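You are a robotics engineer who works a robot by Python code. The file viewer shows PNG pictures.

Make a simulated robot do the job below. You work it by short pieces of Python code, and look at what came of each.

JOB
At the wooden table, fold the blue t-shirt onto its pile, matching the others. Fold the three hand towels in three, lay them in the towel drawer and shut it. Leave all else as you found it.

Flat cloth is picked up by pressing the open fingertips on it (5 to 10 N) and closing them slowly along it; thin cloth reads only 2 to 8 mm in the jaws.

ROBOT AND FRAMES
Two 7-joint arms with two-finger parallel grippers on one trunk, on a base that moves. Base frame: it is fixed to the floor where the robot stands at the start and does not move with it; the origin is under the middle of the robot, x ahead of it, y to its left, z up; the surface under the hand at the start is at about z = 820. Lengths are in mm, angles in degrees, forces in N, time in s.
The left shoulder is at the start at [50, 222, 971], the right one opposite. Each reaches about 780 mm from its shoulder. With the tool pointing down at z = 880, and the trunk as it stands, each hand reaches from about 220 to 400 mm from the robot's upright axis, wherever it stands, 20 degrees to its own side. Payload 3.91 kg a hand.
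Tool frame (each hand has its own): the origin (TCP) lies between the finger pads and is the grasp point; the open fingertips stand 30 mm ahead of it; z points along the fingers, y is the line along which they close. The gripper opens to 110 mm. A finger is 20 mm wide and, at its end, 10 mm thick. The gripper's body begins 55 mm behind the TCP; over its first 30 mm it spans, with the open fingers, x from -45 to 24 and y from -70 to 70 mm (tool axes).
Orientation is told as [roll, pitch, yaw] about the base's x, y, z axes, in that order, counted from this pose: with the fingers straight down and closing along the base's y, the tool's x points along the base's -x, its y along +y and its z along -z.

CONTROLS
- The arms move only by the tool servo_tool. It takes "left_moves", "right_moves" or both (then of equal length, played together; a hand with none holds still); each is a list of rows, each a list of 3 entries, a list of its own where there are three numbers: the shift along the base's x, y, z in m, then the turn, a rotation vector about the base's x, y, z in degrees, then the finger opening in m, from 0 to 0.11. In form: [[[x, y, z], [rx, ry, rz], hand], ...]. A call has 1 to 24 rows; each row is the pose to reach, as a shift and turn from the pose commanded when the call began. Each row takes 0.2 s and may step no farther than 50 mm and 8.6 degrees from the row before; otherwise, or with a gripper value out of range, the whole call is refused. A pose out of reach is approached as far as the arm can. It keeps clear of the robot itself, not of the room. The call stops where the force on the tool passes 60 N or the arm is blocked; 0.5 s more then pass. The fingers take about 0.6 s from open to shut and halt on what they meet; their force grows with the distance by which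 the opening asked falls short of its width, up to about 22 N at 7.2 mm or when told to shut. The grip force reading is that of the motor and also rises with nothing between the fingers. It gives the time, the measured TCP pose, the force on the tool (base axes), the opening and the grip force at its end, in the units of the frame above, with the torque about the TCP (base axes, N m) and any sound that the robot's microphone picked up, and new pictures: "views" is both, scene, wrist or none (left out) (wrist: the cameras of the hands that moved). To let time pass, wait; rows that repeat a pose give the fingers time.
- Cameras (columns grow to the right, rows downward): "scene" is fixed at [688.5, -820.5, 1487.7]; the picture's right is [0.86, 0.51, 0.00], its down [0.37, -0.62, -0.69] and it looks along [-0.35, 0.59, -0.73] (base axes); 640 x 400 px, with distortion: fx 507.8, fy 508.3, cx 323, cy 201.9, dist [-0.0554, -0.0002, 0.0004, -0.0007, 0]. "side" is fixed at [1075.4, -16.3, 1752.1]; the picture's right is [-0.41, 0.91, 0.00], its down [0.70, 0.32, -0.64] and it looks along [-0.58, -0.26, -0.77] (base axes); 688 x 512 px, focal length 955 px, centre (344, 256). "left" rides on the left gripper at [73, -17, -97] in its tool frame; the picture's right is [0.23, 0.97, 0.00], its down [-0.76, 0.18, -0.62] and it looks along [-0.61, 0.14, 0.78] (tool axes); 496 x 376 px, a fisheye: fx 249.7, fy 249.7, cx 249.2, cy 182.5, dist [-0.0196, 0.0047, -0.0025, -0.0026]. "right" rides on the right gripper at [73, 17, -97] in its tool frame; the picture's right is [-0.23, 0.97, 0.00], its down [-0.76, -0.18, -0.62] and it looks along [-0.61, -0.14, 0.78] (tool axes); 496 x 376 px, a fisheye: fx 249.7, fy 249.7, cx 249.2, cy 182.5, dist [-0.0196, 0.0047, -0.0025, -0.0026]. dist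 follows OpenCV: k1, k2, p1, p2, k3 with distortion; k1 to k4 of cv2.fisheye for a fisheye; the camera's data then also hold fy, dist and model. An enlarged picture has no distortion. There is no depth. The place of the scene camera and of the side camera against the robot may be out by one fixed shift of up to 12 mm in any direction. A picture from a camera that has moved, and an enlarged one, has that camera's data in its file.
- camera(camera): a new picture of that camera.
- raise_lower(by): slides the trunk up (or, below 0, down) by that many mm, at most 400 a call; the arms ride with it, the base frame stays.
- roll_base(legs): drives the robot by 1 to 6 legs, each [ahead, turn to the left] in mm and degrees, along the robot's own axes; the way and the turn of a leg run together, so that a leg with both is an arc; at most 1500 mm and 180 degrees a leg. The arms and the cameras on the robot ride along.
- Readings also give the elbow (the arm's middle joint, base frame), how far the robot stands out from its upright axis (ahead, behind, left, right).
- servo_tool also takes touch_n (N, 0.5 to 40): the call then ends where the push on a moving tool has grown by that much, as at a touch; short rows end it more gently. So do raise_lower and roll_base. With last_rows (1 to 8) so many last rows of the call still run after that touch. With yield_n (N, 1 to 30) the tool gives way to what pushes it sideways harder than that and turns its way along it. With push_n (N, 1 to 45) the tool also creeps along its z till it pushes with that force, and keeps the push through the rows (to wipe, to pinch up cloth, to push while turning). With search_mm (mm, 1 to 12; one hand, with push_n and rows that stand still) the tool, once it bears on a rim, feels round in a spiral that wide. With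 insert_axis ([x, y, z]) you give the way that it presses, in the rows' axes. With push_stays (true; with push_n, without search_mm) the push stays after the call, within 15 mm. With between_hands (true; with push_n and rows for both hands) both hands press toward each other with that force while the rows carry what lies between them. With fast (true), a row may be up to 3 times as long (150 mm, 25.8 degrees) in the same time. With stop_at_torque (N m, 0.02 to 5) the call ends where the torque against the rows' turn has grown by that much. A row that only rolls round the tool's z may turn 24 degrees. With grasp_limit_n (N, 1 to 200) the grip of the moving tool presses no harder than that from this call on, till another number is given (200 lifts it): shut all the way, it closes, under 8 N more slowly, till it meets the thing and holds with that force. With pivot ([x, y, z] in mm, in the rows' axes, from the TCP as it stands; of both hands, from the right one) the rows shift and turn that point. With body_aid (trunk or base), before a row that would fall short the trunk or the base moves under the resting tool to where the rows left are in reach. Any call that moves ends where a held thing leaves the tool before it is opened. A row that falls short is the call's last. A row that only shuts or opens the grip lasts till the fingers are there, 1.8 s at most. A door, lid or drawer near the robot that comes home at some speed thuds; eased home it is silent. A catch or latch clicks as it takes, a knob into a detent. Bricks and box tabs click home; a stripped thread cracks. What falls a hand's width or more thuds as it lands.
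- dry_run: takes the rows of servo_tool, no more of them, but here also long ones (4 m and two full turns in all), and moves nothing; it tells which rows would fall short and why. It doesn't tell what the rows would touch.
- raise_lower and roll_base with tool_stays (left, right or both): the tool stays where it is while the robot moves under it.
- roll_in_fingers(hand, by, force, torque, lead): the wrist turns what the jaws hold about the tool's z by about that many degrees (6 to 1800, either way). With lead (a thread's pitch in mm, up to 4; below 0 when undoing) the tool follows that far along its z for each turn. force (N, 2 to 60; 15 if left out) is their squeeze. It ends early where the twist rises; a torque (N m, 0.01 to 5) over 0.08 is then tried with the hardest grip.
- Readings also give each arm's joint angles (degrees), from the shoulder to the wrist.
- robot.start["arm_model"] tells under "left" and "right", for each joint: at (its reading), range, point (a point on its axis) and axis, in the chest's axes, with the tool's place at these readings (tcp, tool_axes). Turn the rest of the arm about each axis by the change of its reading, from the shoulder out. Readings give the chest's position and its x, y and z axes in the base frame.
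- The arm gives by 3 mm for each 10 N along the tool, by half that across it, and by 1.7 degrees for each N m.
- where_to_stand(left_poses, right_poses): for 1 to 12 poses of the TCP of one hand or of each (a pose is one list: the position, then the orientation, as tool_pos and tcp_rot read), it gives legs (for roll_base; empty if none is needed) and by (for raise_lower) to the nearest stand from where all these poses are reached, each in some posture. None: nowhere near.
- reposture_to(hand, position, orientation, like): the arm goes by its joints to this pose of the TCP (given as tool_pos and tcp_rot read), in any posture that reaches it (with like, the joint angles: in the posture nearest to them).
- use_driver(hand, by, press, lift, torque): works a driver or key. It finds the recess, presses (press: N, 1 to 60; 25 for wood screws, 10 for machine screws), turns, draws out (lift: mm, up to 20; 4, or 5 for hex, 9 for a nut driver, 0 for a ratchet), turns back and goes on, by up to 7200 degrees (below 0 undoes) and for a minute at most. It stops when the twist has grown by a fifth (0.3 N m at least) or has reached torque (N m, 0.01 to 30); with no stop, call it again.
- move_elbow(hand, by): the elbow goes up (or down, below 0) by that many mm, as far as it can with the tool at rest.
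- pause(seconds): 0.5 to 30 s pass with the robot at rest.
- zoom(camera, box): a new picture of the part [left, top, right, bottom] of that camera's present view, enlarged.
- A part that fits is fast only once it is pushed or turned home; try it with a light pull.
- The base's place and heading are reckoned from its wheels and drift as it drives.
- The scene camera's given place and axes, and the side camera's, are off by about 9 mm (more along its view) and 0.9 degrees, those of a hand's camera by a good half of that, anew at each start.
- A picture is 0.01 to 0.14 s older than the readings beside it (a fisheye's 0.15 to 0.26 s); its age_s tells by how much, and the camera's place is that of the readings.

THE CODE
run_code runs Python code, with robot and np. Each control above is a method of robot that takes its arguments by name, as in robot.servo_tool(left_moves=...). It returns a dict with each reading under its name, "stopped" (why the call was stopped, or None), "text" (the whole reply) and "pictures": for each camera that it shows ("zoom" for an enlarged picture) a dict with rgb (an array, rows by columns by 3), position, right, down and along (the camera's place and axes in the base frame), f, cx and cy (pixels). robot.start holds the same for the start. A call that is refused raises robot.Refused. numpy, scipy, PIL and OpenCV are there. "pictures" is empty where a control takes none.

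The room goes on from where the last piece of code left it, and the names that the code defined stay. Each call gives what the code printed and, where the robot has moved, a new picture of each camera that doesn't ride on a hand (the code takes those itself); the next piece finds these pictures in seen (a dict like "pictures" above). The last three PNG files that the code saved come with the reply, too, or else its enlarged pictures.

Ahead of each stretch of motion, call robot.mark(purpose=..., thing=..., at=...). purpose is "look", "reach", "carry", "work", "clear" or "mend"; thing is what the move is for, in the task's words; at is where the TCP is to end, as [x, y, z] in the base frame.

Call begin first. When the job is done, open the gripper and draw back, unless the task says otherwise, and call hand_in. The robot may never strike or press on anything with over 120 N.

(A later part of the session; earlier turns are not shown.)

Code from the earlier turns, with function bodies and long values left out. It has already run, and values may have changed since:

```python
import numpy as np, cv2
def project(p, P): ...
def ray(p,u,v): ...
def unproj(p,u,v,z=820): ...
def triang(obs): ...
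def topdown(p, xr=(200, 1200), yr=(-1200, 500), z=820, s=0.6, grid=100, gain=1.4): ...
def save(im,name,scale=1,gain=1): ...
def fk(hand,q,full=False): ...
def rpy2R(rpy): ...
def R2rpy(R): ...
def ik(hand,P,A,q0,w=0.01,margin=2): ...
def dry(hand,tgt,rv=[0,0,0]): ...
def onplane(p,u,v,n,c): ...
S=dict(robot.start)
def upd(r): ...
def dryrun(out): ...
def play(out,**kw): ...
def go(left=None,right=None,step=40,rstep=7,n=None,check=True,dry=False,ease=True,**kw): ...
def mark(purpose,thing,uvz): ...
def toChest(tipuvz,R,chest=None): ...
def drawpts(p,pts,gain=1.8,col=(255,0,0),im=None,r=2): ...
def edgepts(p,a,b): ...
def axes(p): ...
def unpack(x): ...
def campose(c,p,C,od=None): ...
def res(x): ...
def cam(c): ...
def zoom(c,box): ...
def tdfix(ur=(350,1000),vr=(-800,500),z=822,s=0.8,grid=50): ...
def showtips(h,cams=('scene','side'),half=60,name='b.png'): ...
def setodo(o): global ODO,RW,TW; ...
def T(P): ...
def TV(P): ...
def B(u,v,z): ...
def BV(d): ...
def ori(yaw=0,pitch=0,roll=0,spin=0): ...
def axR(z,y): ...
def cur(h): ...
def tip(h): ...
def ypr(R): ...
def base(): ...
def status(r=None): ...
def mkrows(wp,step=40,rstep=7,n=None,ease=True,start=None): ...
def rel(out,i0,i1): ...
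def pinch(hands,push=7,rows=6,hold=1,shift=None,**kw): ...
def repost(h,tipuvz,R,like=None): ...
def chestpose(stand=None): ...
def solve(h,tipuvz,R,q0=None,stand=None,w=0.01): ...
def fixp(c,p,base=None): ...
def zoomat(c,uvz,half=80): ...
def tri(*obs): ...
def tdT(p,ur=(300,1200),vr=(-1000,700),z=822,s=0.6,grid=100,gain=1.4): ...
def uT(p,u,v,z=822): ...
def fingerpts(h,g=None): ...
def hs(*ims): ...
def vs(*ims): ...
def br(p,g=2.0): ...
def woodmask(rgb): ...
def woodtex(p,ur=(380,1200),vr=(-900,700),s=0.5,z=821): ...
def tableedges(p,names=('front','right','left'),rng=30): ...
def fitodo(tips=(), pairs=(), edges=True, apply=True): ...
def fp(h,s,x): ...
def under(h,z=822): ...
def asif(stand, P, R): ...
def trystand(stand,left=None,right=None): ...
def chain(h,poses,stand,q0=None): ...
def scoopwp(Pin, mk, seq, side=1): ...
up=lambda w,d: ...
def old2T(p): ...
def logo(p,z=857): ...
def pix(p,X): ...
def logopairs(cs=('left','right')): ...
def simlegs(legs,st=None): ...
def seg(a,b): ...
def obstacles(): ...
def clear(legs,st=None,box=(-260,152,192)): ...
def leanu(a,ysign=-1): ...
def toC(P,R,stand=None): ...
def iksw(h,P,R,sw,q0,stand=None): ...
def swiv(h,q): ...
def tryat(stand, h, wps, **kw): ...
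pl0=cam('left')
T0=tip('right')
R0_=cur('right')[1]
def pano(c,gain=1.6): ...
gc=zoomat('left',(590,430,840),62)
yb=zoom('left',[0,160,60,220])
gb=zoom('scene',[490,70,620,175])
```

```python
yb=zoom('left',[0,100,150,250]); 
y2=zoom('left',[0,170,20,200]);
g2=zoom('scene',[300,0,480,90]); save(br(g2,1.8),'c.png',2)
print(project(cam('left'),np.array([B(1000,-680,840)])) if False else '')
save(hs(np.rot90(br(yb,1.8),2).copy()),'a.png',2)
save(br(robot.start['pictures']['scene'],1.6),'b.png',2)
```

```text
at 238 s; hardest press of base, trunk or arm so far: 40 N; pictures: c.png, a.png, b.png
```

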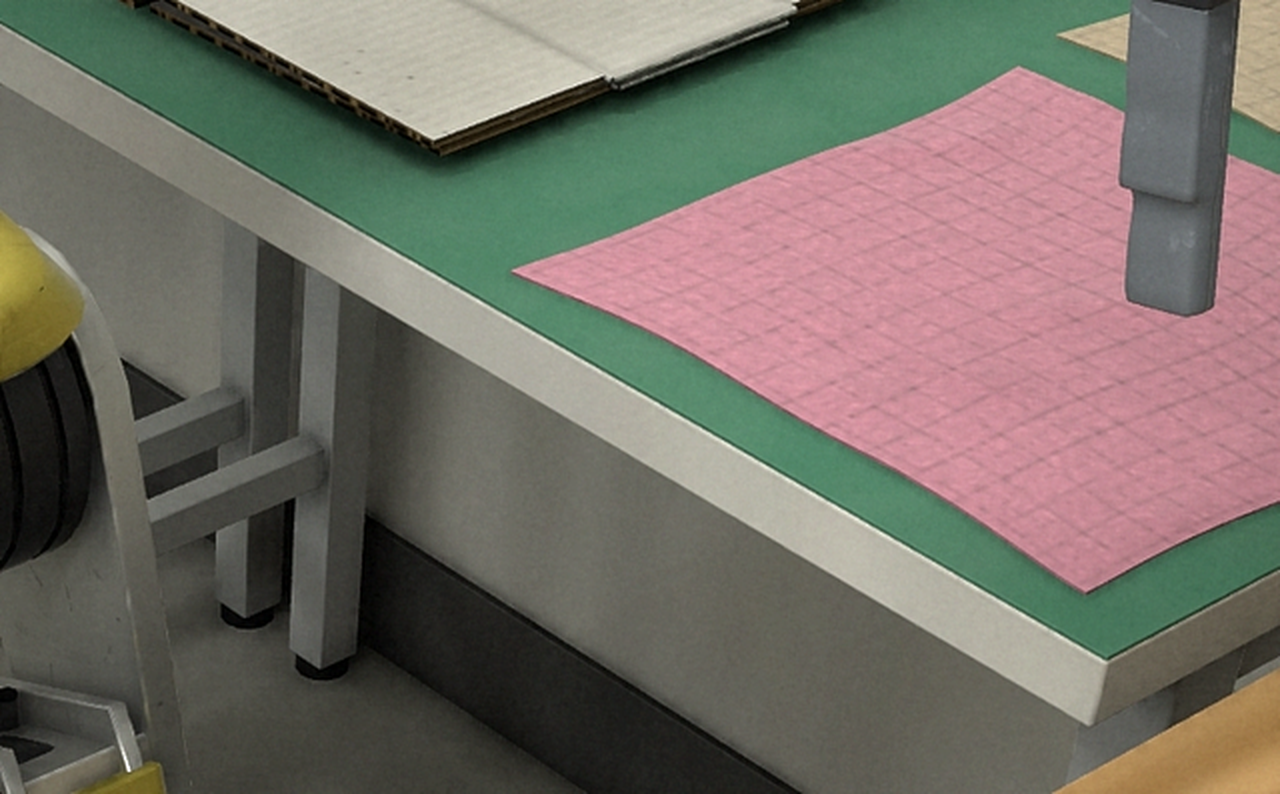

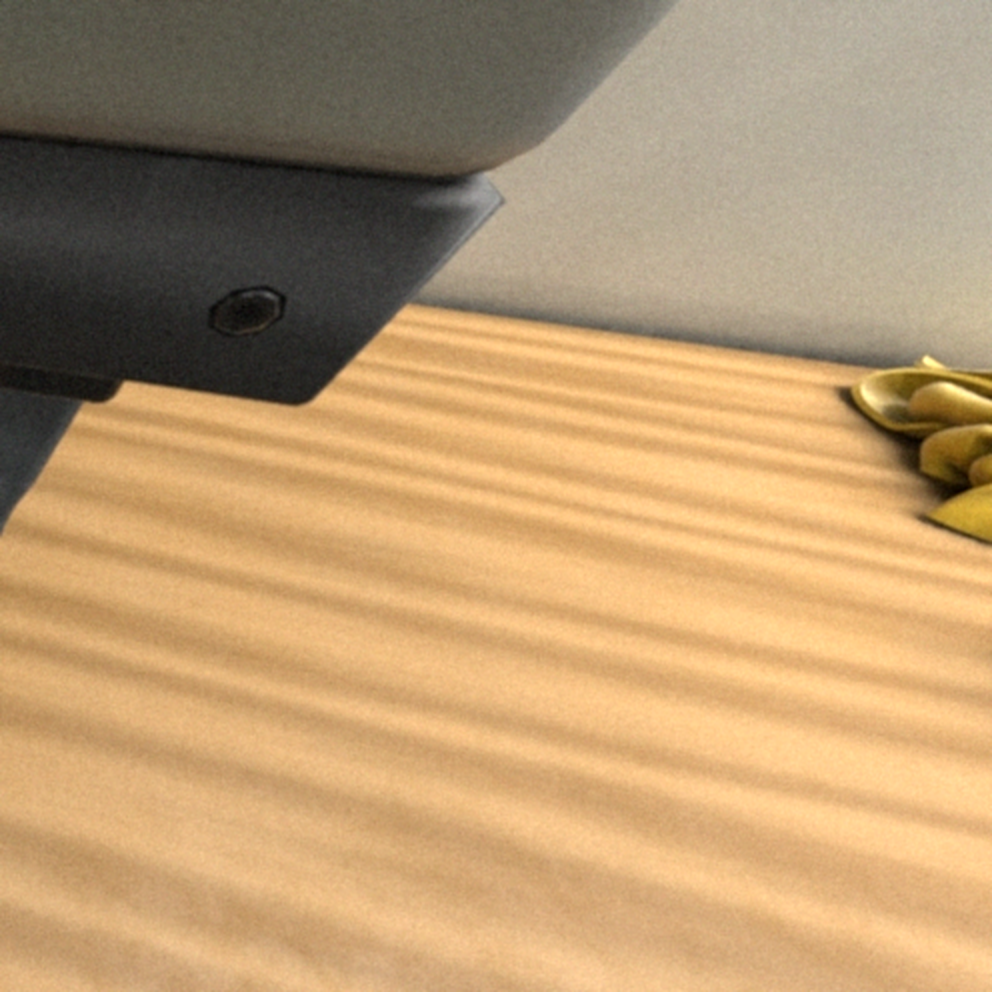

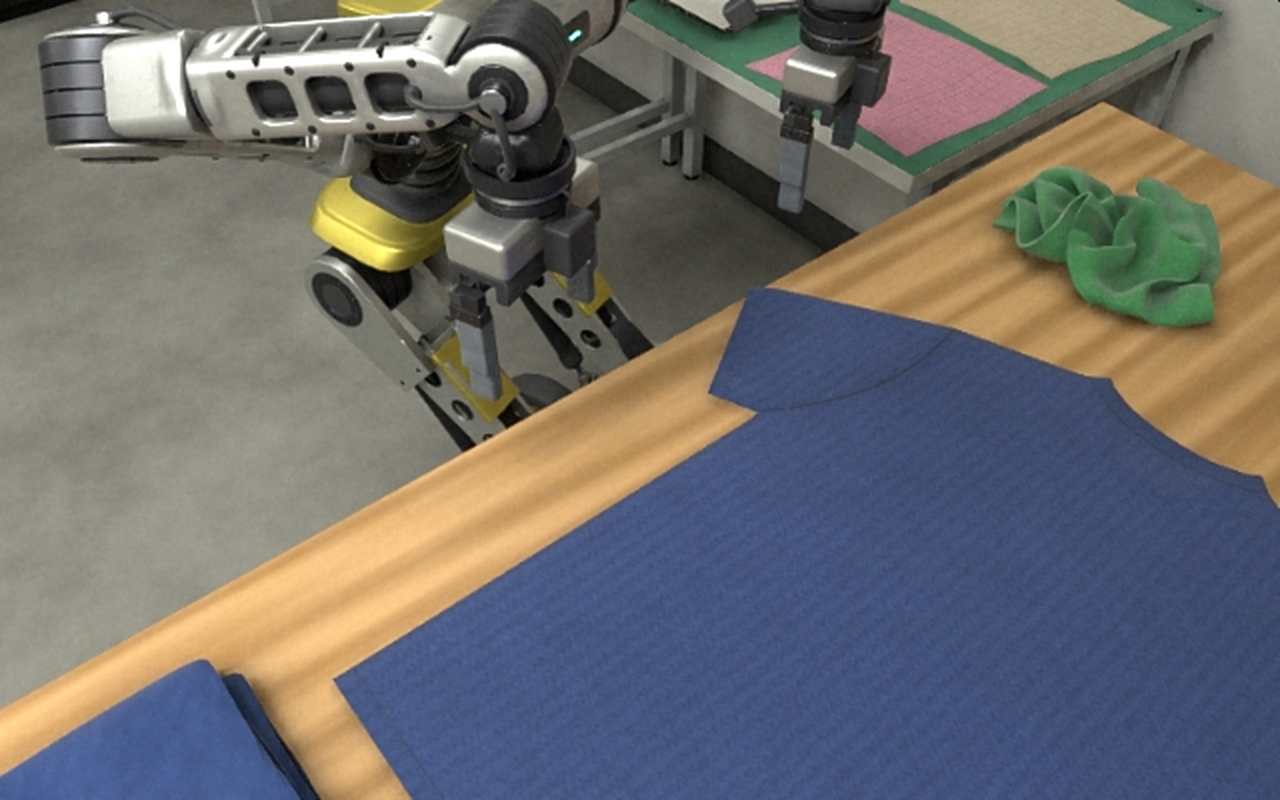

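```python
P=robot.start['pictures']; print(P.keys())
save(br(P['side'],1.6),'a.png',1.6)
if 'left' in P: save(hs(br(P['left'],1.6),br(P['right'],1.6)),'b.png',1.6)
pics={k:v for k,v in globals().items() if isinstance(v,dict) and 'rgb' in v and 'position' in v}
for k,v in pics.items(): print(k,v['rgb'].shape,np.round(v['position']),np.round(v['along'],2),round(v['f']))
```

```text
dict_keys(['scene', 'right', 'left', 'side'])
p (376, 496, 3) [ 422. -432. 1103.] [ 0.9 -0.1 -0.4] 250
b (512, 688, 3) [1010.  371. 1750.] [-0.4 -0.5 -0.8] 2082
z1 (512, 688, 3) [1076.  -12. 1750.] [-0.6 -0.3 -0.8] 1287
z2 (397, 640, 3) [ 693. -816. 1478.] [-0.3  0.6 -0.7] 863
z3 (496, 496, 3) [ 234. -553. 1108.] [ 0.8 -0.5 -0.4] 226
pl (376, 496, 3) [ 556.  187. 1164.] [ 0.7  0.2 -0.7] 250
pr (376, 496, 3) [ 140. -575.  824.] [ 0.5  0.6 -0.6] 250
za (397, 640, 3) [ 938. -517. 1478.] [-0.5  0.4 -0.7] 2762
zb (397, 640, 3) [ 938. -517. 1478.] [-0.5  0.4 -0.7] 1950
zc (512, 688, 3) [1010.  371. 1750.] [-0.4 -0.5 -0.8] 4181
zd (496, 496, 3) [ 234. -553. 1108.] [ 0.8 -0.5 -0.4] 910
ze (397, 640, 3) [ 688. -820. 1488.] [-0.3  0.6 -0.7] 1580
zf (512, 688, 3) [1075.  -16. 1752.] [-0.6 -0.3 -0.8] 3650
zg (397, 640, 3) [ 688. -820. 1488.] [-0.3  0.6 -0.7] 1953
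zh (512, 688, 3) [1075.  -16. 1752.] [-0.6 -0.3 -0.8] 4695
c (496, 496, 3) [ 678. -562. 1129.] [ 0.3  0.6 -0.7] 185
sd (512, 688, 3) [1010.  371. 1750.] [-0.4 -0.5 -0.8] 955
sc (400, 640, 3) [ 938. -517. 1478.] [-0.5  0.4 -0.7] 508
rr (496, 496, 3) [ 241. -553. 1103.] [ 0.8 -0.5 -0.4] 226
pl0 (376, 496, 3) [ 378.  192. 1165.] [ 0.7  0.2 -0.7] 250
pr0 (376, 496, 3) [ 372. -192. 1155.] [ 0.7 -0.1 -0.7] 250
d (397, 640, 3) [ 938. -517. 1478.] [-0.5  0.4 -0.7] 2215
zs (512, 688, 3) [1010.  371. 1750.] [-0.4 -0.5 -0.8] 2038
a2 (496, 496, 3) [618. 131. 954.] [ 0.6  0.1 -0.8] 419
b2 (496, 496, 3) [385. 188. 944.] [ 0.6 -0.2 -0.8] 368
prT (376, 496, 3) [ 623. -600. 1096.] [-0.3 -0.5 -0.8] 250
sd_ (512, 688, 3) [1010.  371. 1750.] [-0.4 -0.5 -0.8] 3494
ya (496, 496, 3) [ 550. -197. 1155.] [ 0.7 -0.1 -0.7] 1239
yb (496, 496, 3) [ 378.  191. 1165.] [ 0.7  0.2 -0.7] 368
pR (376, 496, 3) [ 248. -747. 1309.] [ 0.5 -0.3 -0.8] 250
pt (376, 496, 3) [ 481. -534. 1309.] [ 0.5  0.4 -0.8] 250
yc (496, 496, 3) [ 678. -562. 1129.] [ 0.3  0.6 -0.7] 539
yd (496, 496, 3) [ 651. -819. 1112.] [ 0.6  0.4 -0.7] 1534
pS (376, 496, 3) [ 480. -751. 1156.] [ 0.7 -0.1 -0.7] 250
pSl (376, 496, 3) [ 495. -367. 1165.] [ 0.7  0.1 -0.7] 250
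ga (496, 496, 3) [ 556.  187. 1164.] [ 0.7  0.2 -0.7] 200
gb (397, 640, 3) [ 938. -517. 1478.] [-0.5  0.4 -0.7] 1863
ps (400, 640, 3) [ 938. -517. 1478.] [-0.5  0.4 -0.7] 508
pd (512, 688, 3) [1010.  371. 1750.] [-0.4 -0.5 -0.8] 955
zz (496, 496, 3) [ 140. -575.  824.] [ 0.5  0.6 -0.6] 173
gc (496, 496, 3) [ 378.  191. 1165.] [ 0.7  0.2 -0.7] 1403
y2 (496, 496, 3) [ 378.  191. 1165.] [ 0.7  0.2 -0.7] 1763
g2 (397, 640, 3) [ 938. -517. 1478.] [-0.5  0.4 -0.7] 1779
at 238 s; hardest press of base, trunk or arm so far: 40 N; pictures: a.png, b.png
```

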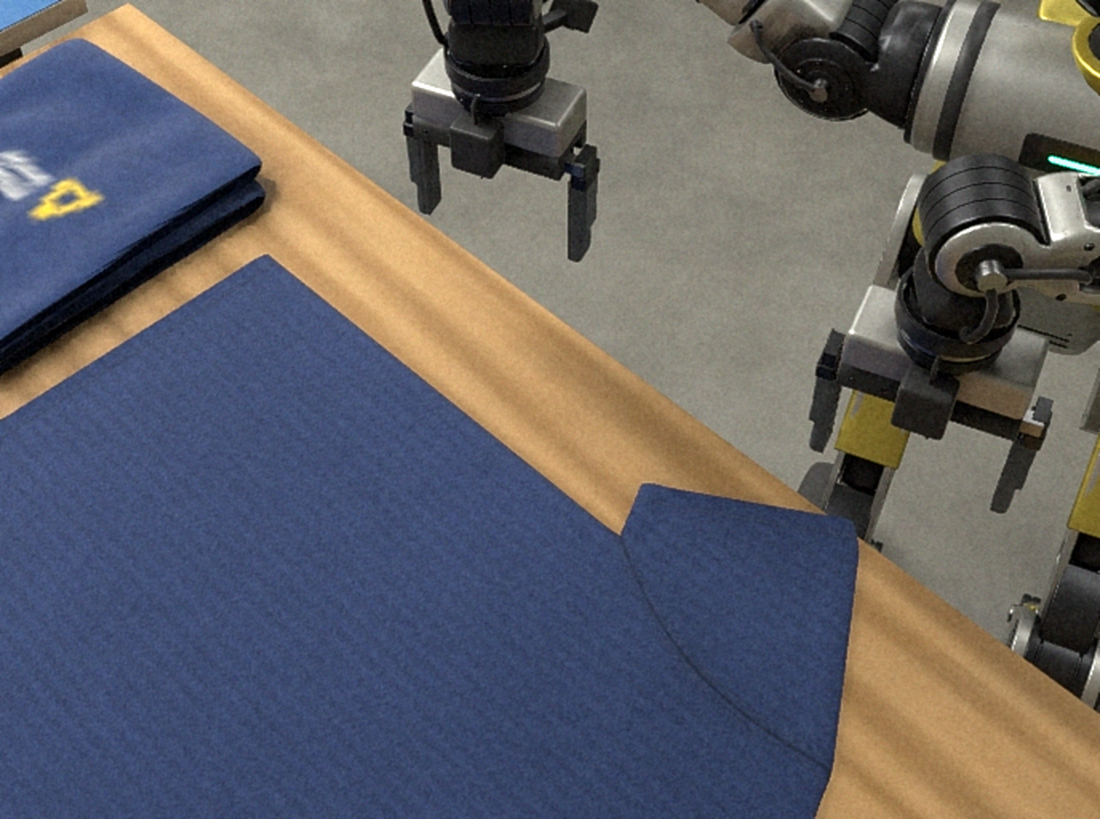

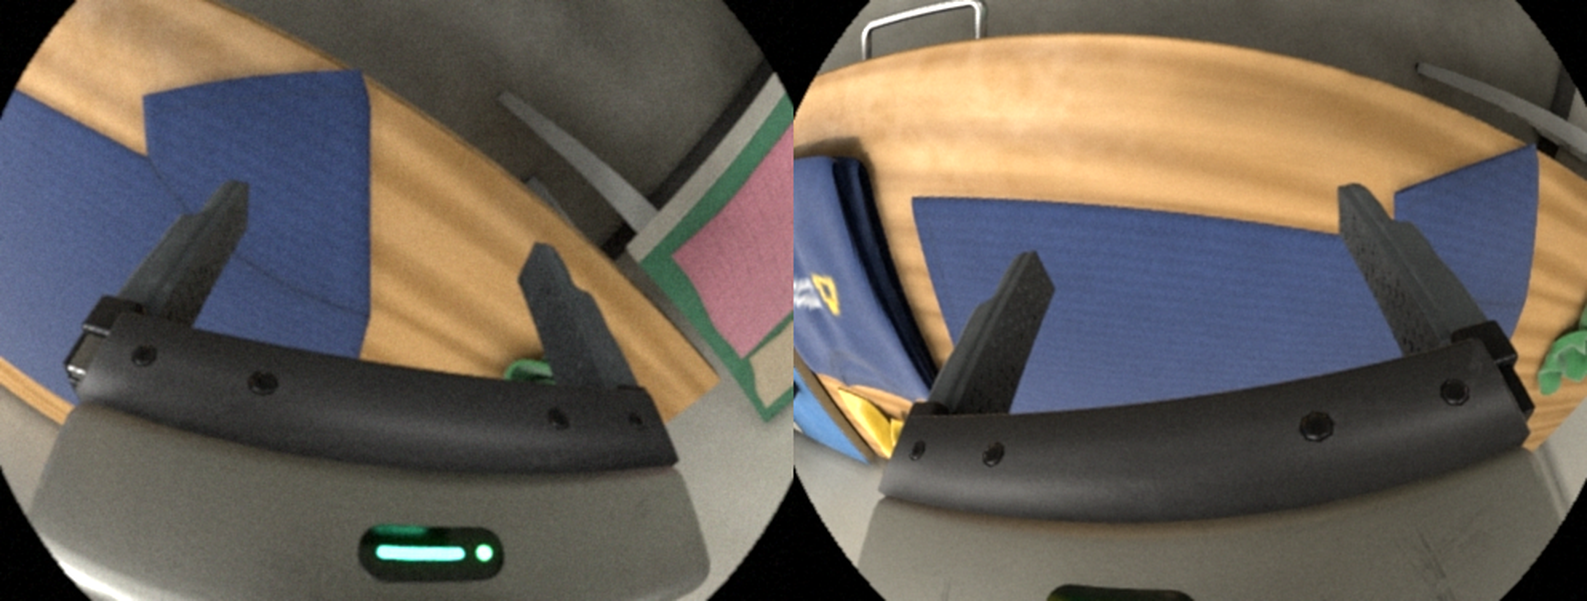

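```python
save(hs(np.rot90(br(pics['c'],1.6),2).copy(),np.rot90(br(pics['yc'],1.6),2).copy()),'a.png',1.7)
save(hs(np.rot90(br(pics['pR'],1.6),2).copy(),np.rot90(br(pics['pS'],1.6),2).copy()),'b.png',1.8)
save(hs(np.rot90(br(pics['z3'],1.6),2).copy(),np.rot90(br(pics['pt'],1.6),2).copy()),'c.png',1.7)
```

```text
at 238 s; hardest press of base, trunk or arm so far: 40 N; pictures: a.png, b.png, c.png
```

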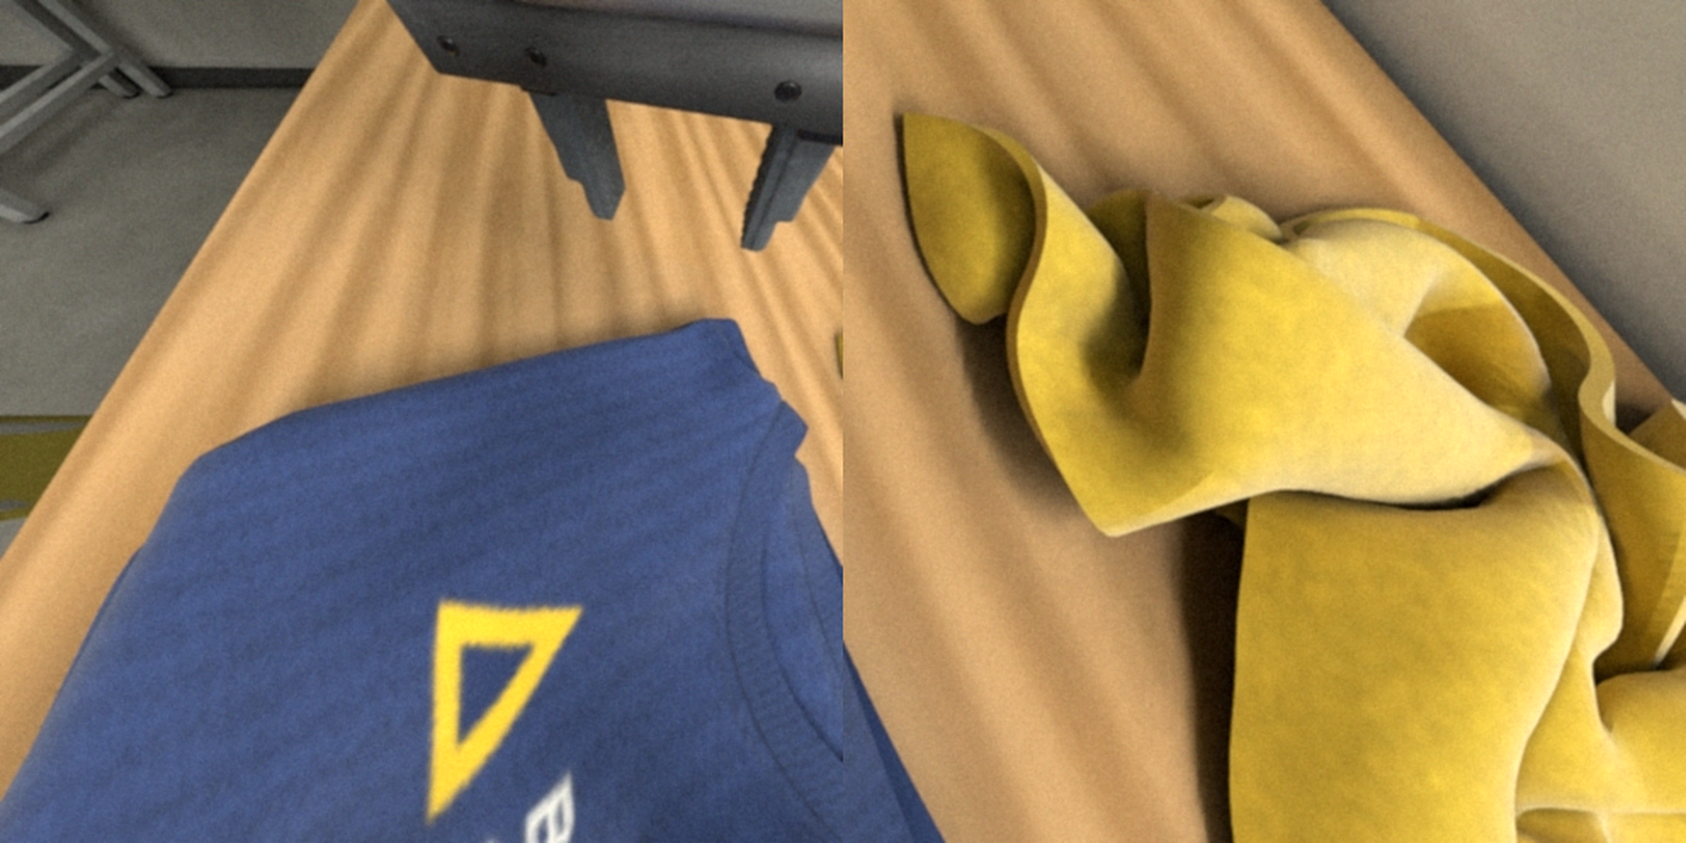

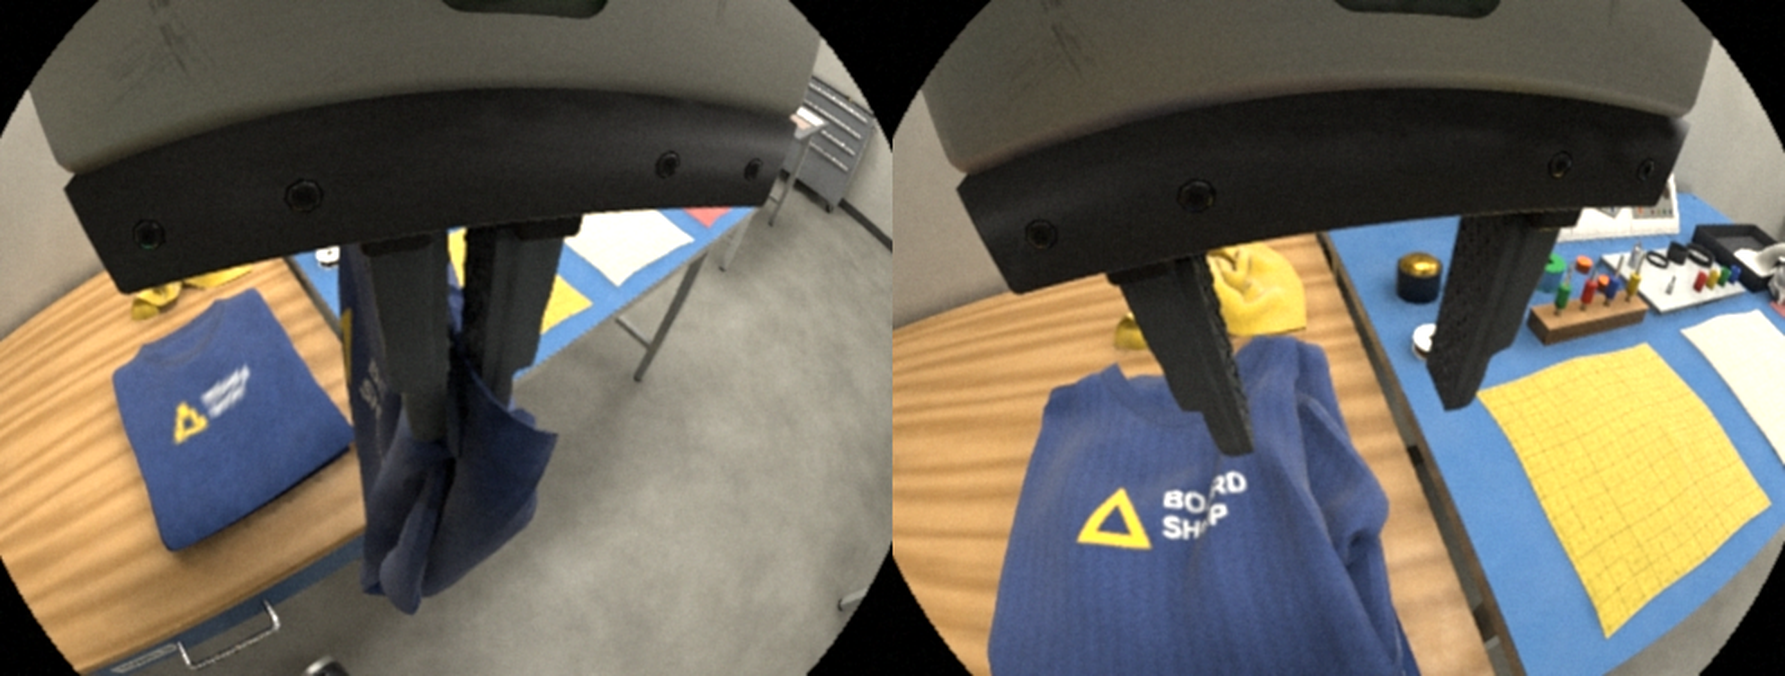

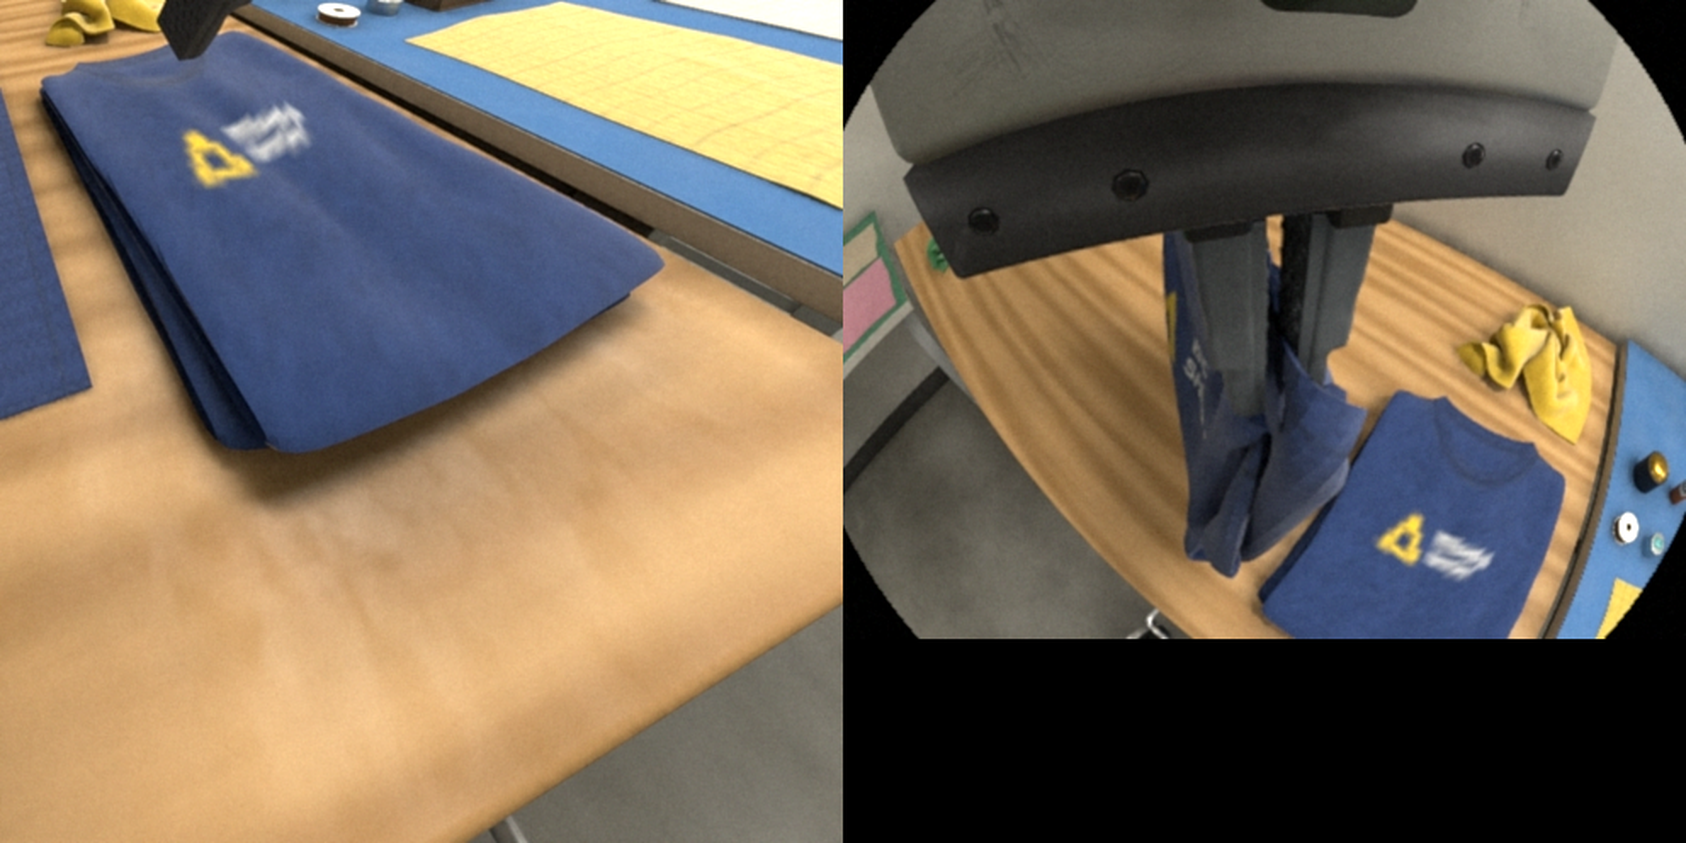

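```python
ims=[tdT(p_,(350,1250),(-900,800),821,0.45,100,1.6) for p_ in (pics['ga'],pics['pl'],pl0,pics['pt'])]
save(vs(hs(ims[0],ims[1]),hs(ims[2],ims[3])),'a.png',1.1)
```

```text
at 238 s; hardest press of base, trunk or arm so far: 40 N; pictures: a.png
```

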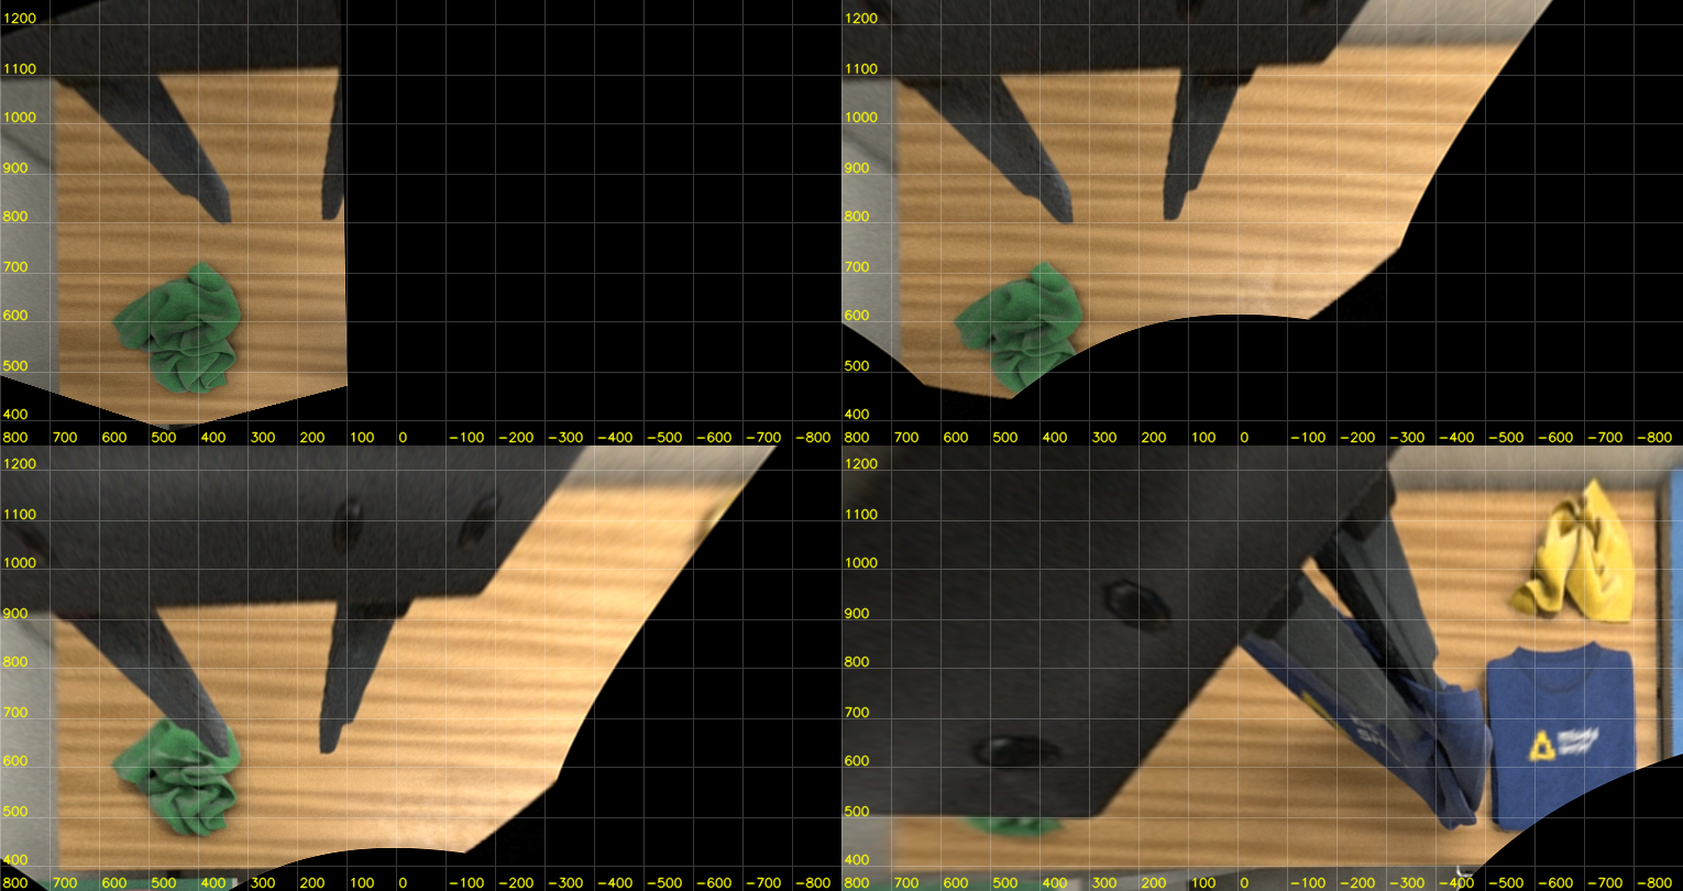

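```python
a_=zoom('scene',[0,0,200,125]); b_=zoom('scene',[160,0,480,200]); c_=zoom('side',[400,0,688,300])
save(br(a_,2.2),'a.png',1.8); save(br(b_,2.2),'b.png',1.8)
print(np.round(uT(cam('scene'),15,5,0)),np.round(uT(cam('scene'),135,28,0)))
```

```text
[-2789.  -113.     0.] [-1977.   378.     0.]
at 238 s; hardest press of base, trunk or arm so far: 40 N; pictures: a.png, b.png
```

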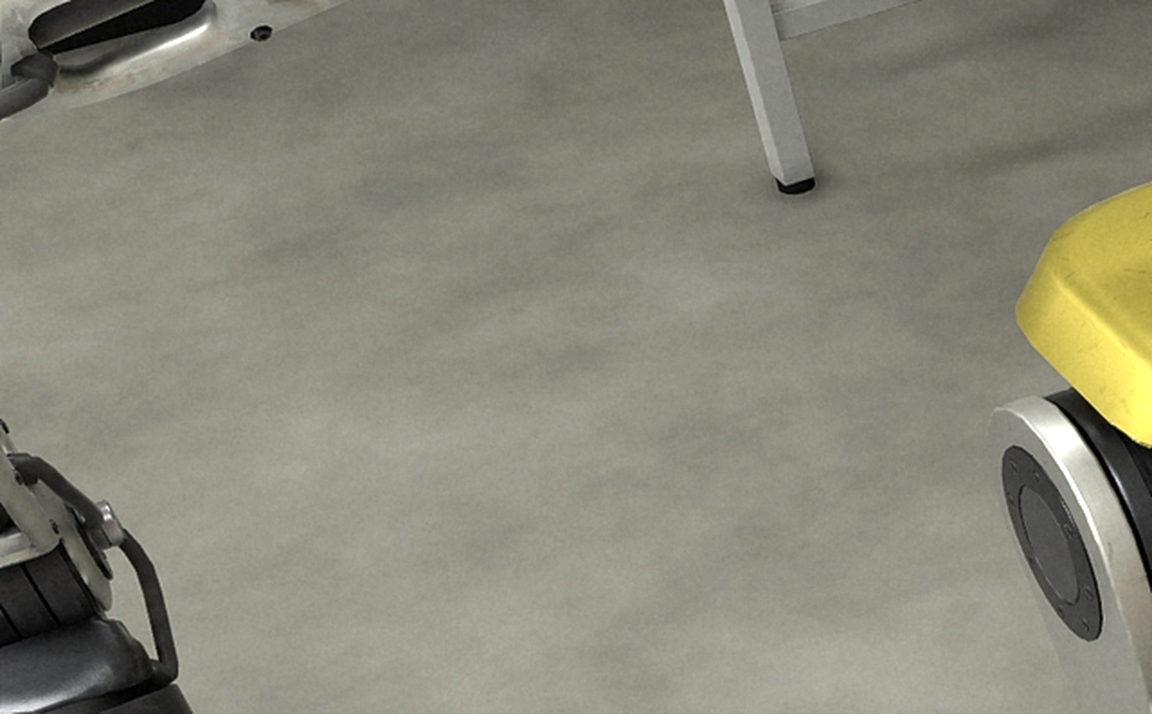

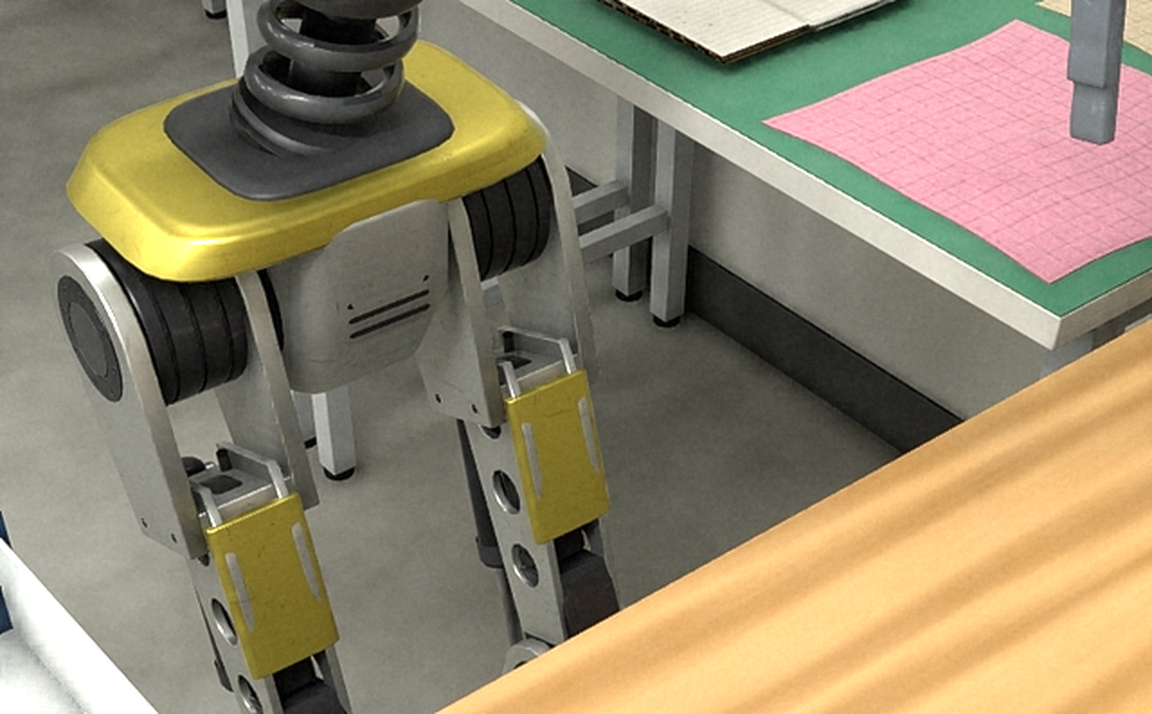

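```python
gd=zoom('left',[250,40,440,230]); save(br(gd,1.8),'a.png',2.4)
save(br(pics['ga'],1.8)[100:400,120:380],'b.png',3.6)
for nm,(x,y) in dict(C1=(187,333),C2=(1030,678),C3=(1008,247),e1=(1010,545),e2=(1055,480),e3=(850,700),e4=(560,620)).items():
    print(nm,np.round(uT(gb,x/2,y/2,823)),np.round(uT(gb,x/2,y/2,840)))
```

```text
C1 [478. 341. 823.] [490. 318. 840.]
C2 [713. 396. 823.] [719. 372. 840.]
C3 [603. 574. 823.] [612. 546. 840.]
e1 [680. 443. 823.] [686. 418. 840.]
e2 [672. 480. 823.] [679. 454. 840.]
e3 [688. 350. 823.] [695. 327. 840.]
e4 [622. 317. 823.] [630. 295. 840.]
at 238 s; hardest press of base, trunk or arm so far: 40 N; pictures: a.png, b.png
```

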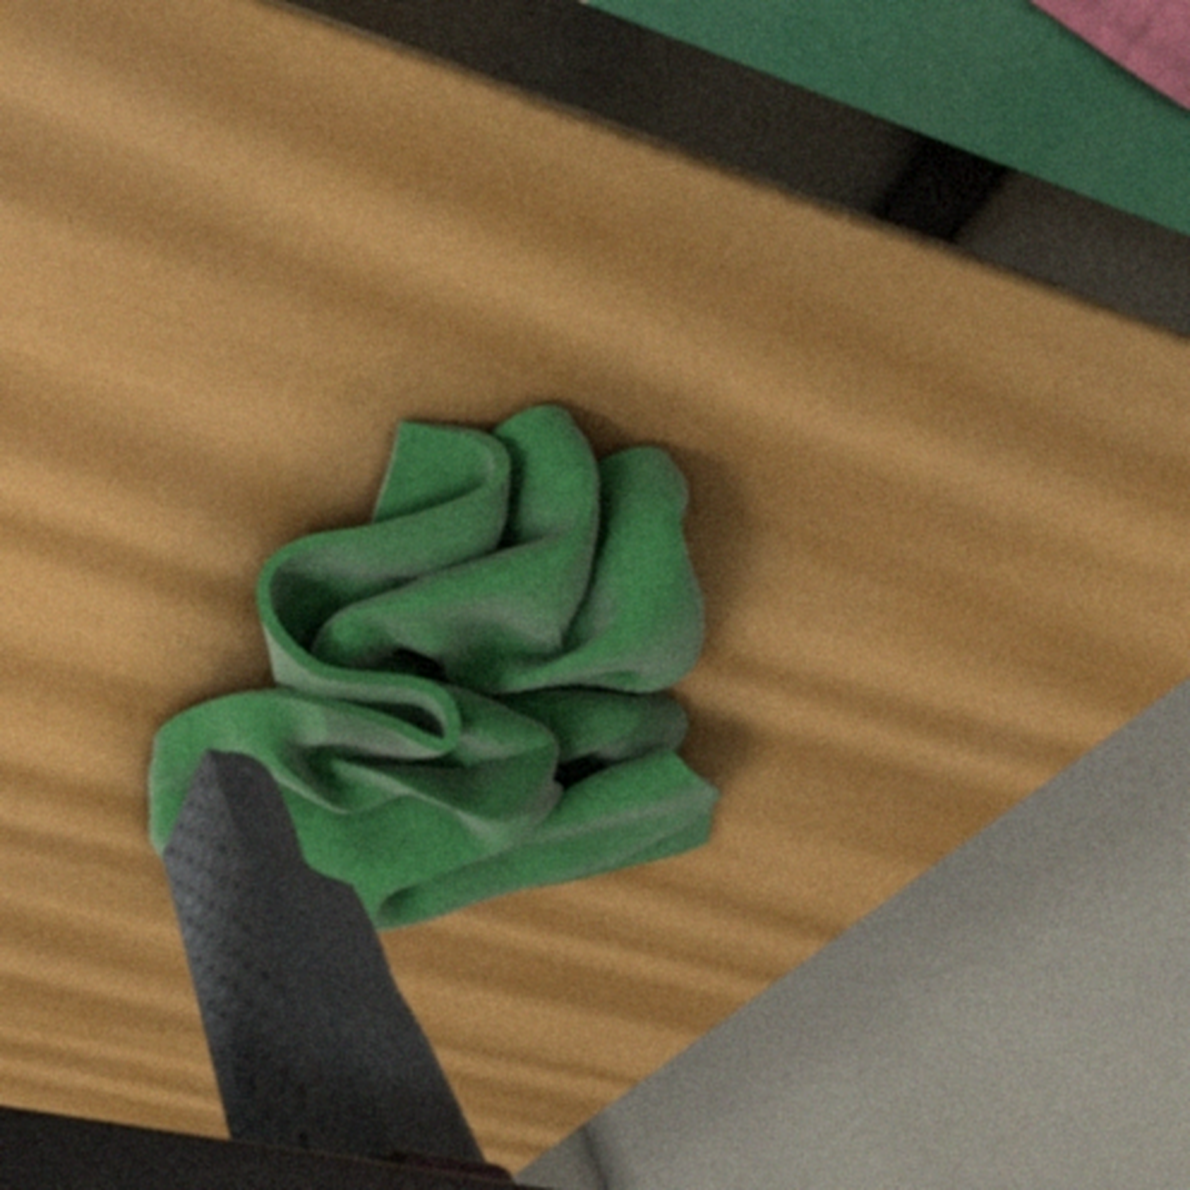

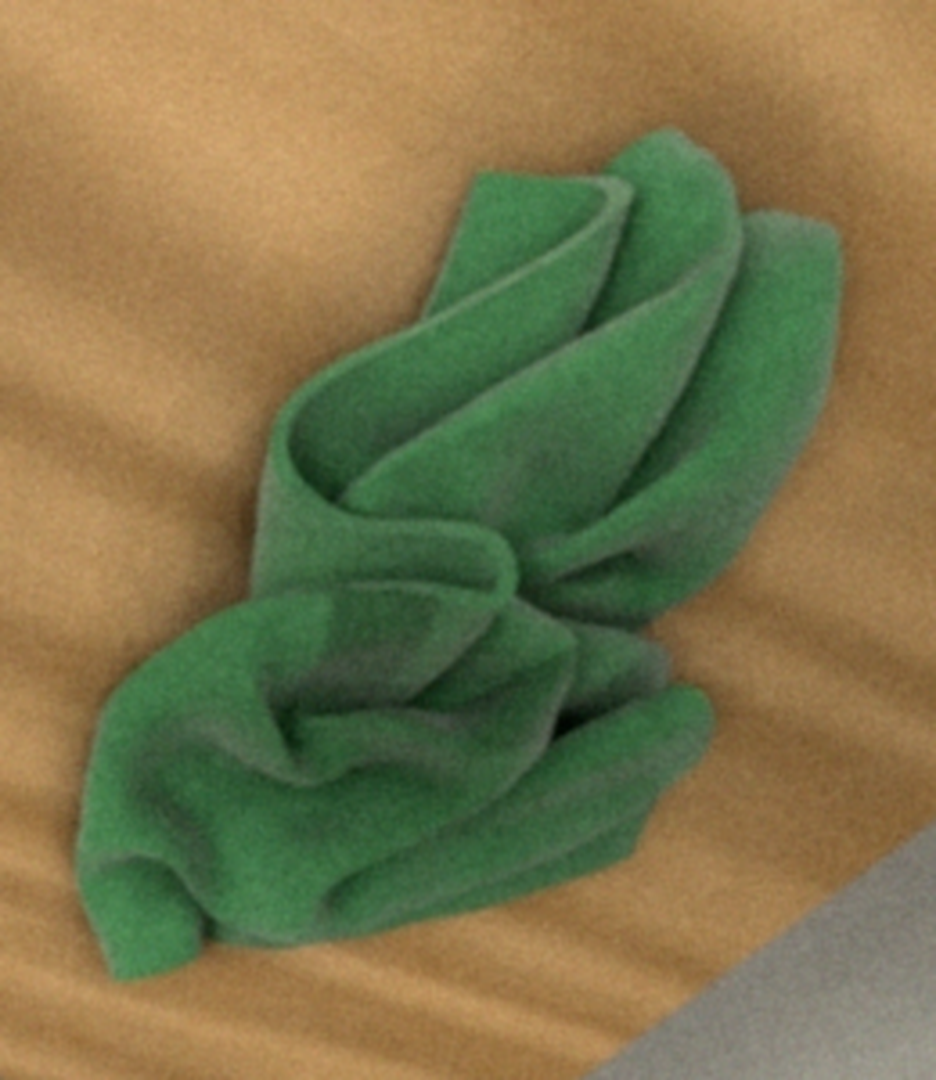

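```python
ga_=pics['ga']
def cr(x,y): return 120+x/3.6,100+y/3.6
print('C2',tri((gb,515,339),(ga_,*cr(115,978))))
print('C3',tri((gb,504,123.5),(ga_,*cr(632,857))), tri((gb,504,123.5),(gd,710/2.4,838/2.4)))
print('C1',tri((gb,93.5,166),(ga_,*cr(478,172))), tri((gb,93.5,166),(gd,402/2.4,421/2.4)))
print('e1',tri((gb,505,272.5),(ga_,*cr(200,945))))
print('peak',tri((gb,281,102),(gd,455/2.4,730/2.4)))
print('hump',tri((gb,385,77),(gd,672/2.4,755/2.4)))
save(hs(tdT(gb,(420,780),(260,640),823,2.2,50,1.8),tdT(ga_,(420,780),(260,640),823,2.2,50,1.8)),'a.png')
```

```text
C2 (array([716.3, 382.8, 832.7]), array([0.3, 0.3]))
C3 (array([601.5, 579.2, 820. ]), array([0., 0.])) (array([603.1, 574.1, 823.2]), array([0.2, 0.2]))
C1 (array([475.4, 343.6, 820.8]), array([0.6, 0.6])) (array([478.4, 341.7, 823.8]), array([1.4, 1.4]))
e1 (array([686.8, 408. , 843.8]), array([3.2, 3.2]))
peak (array([547.1, 389.6, 884.3]), array([1.2, 1.2]))
hump (array([552.6, 496. , 857.6]), array([4.3, 4.3]))
at 238 s; hardest press of base, trunk or arm so far: 40 N; pictures: a.png
```

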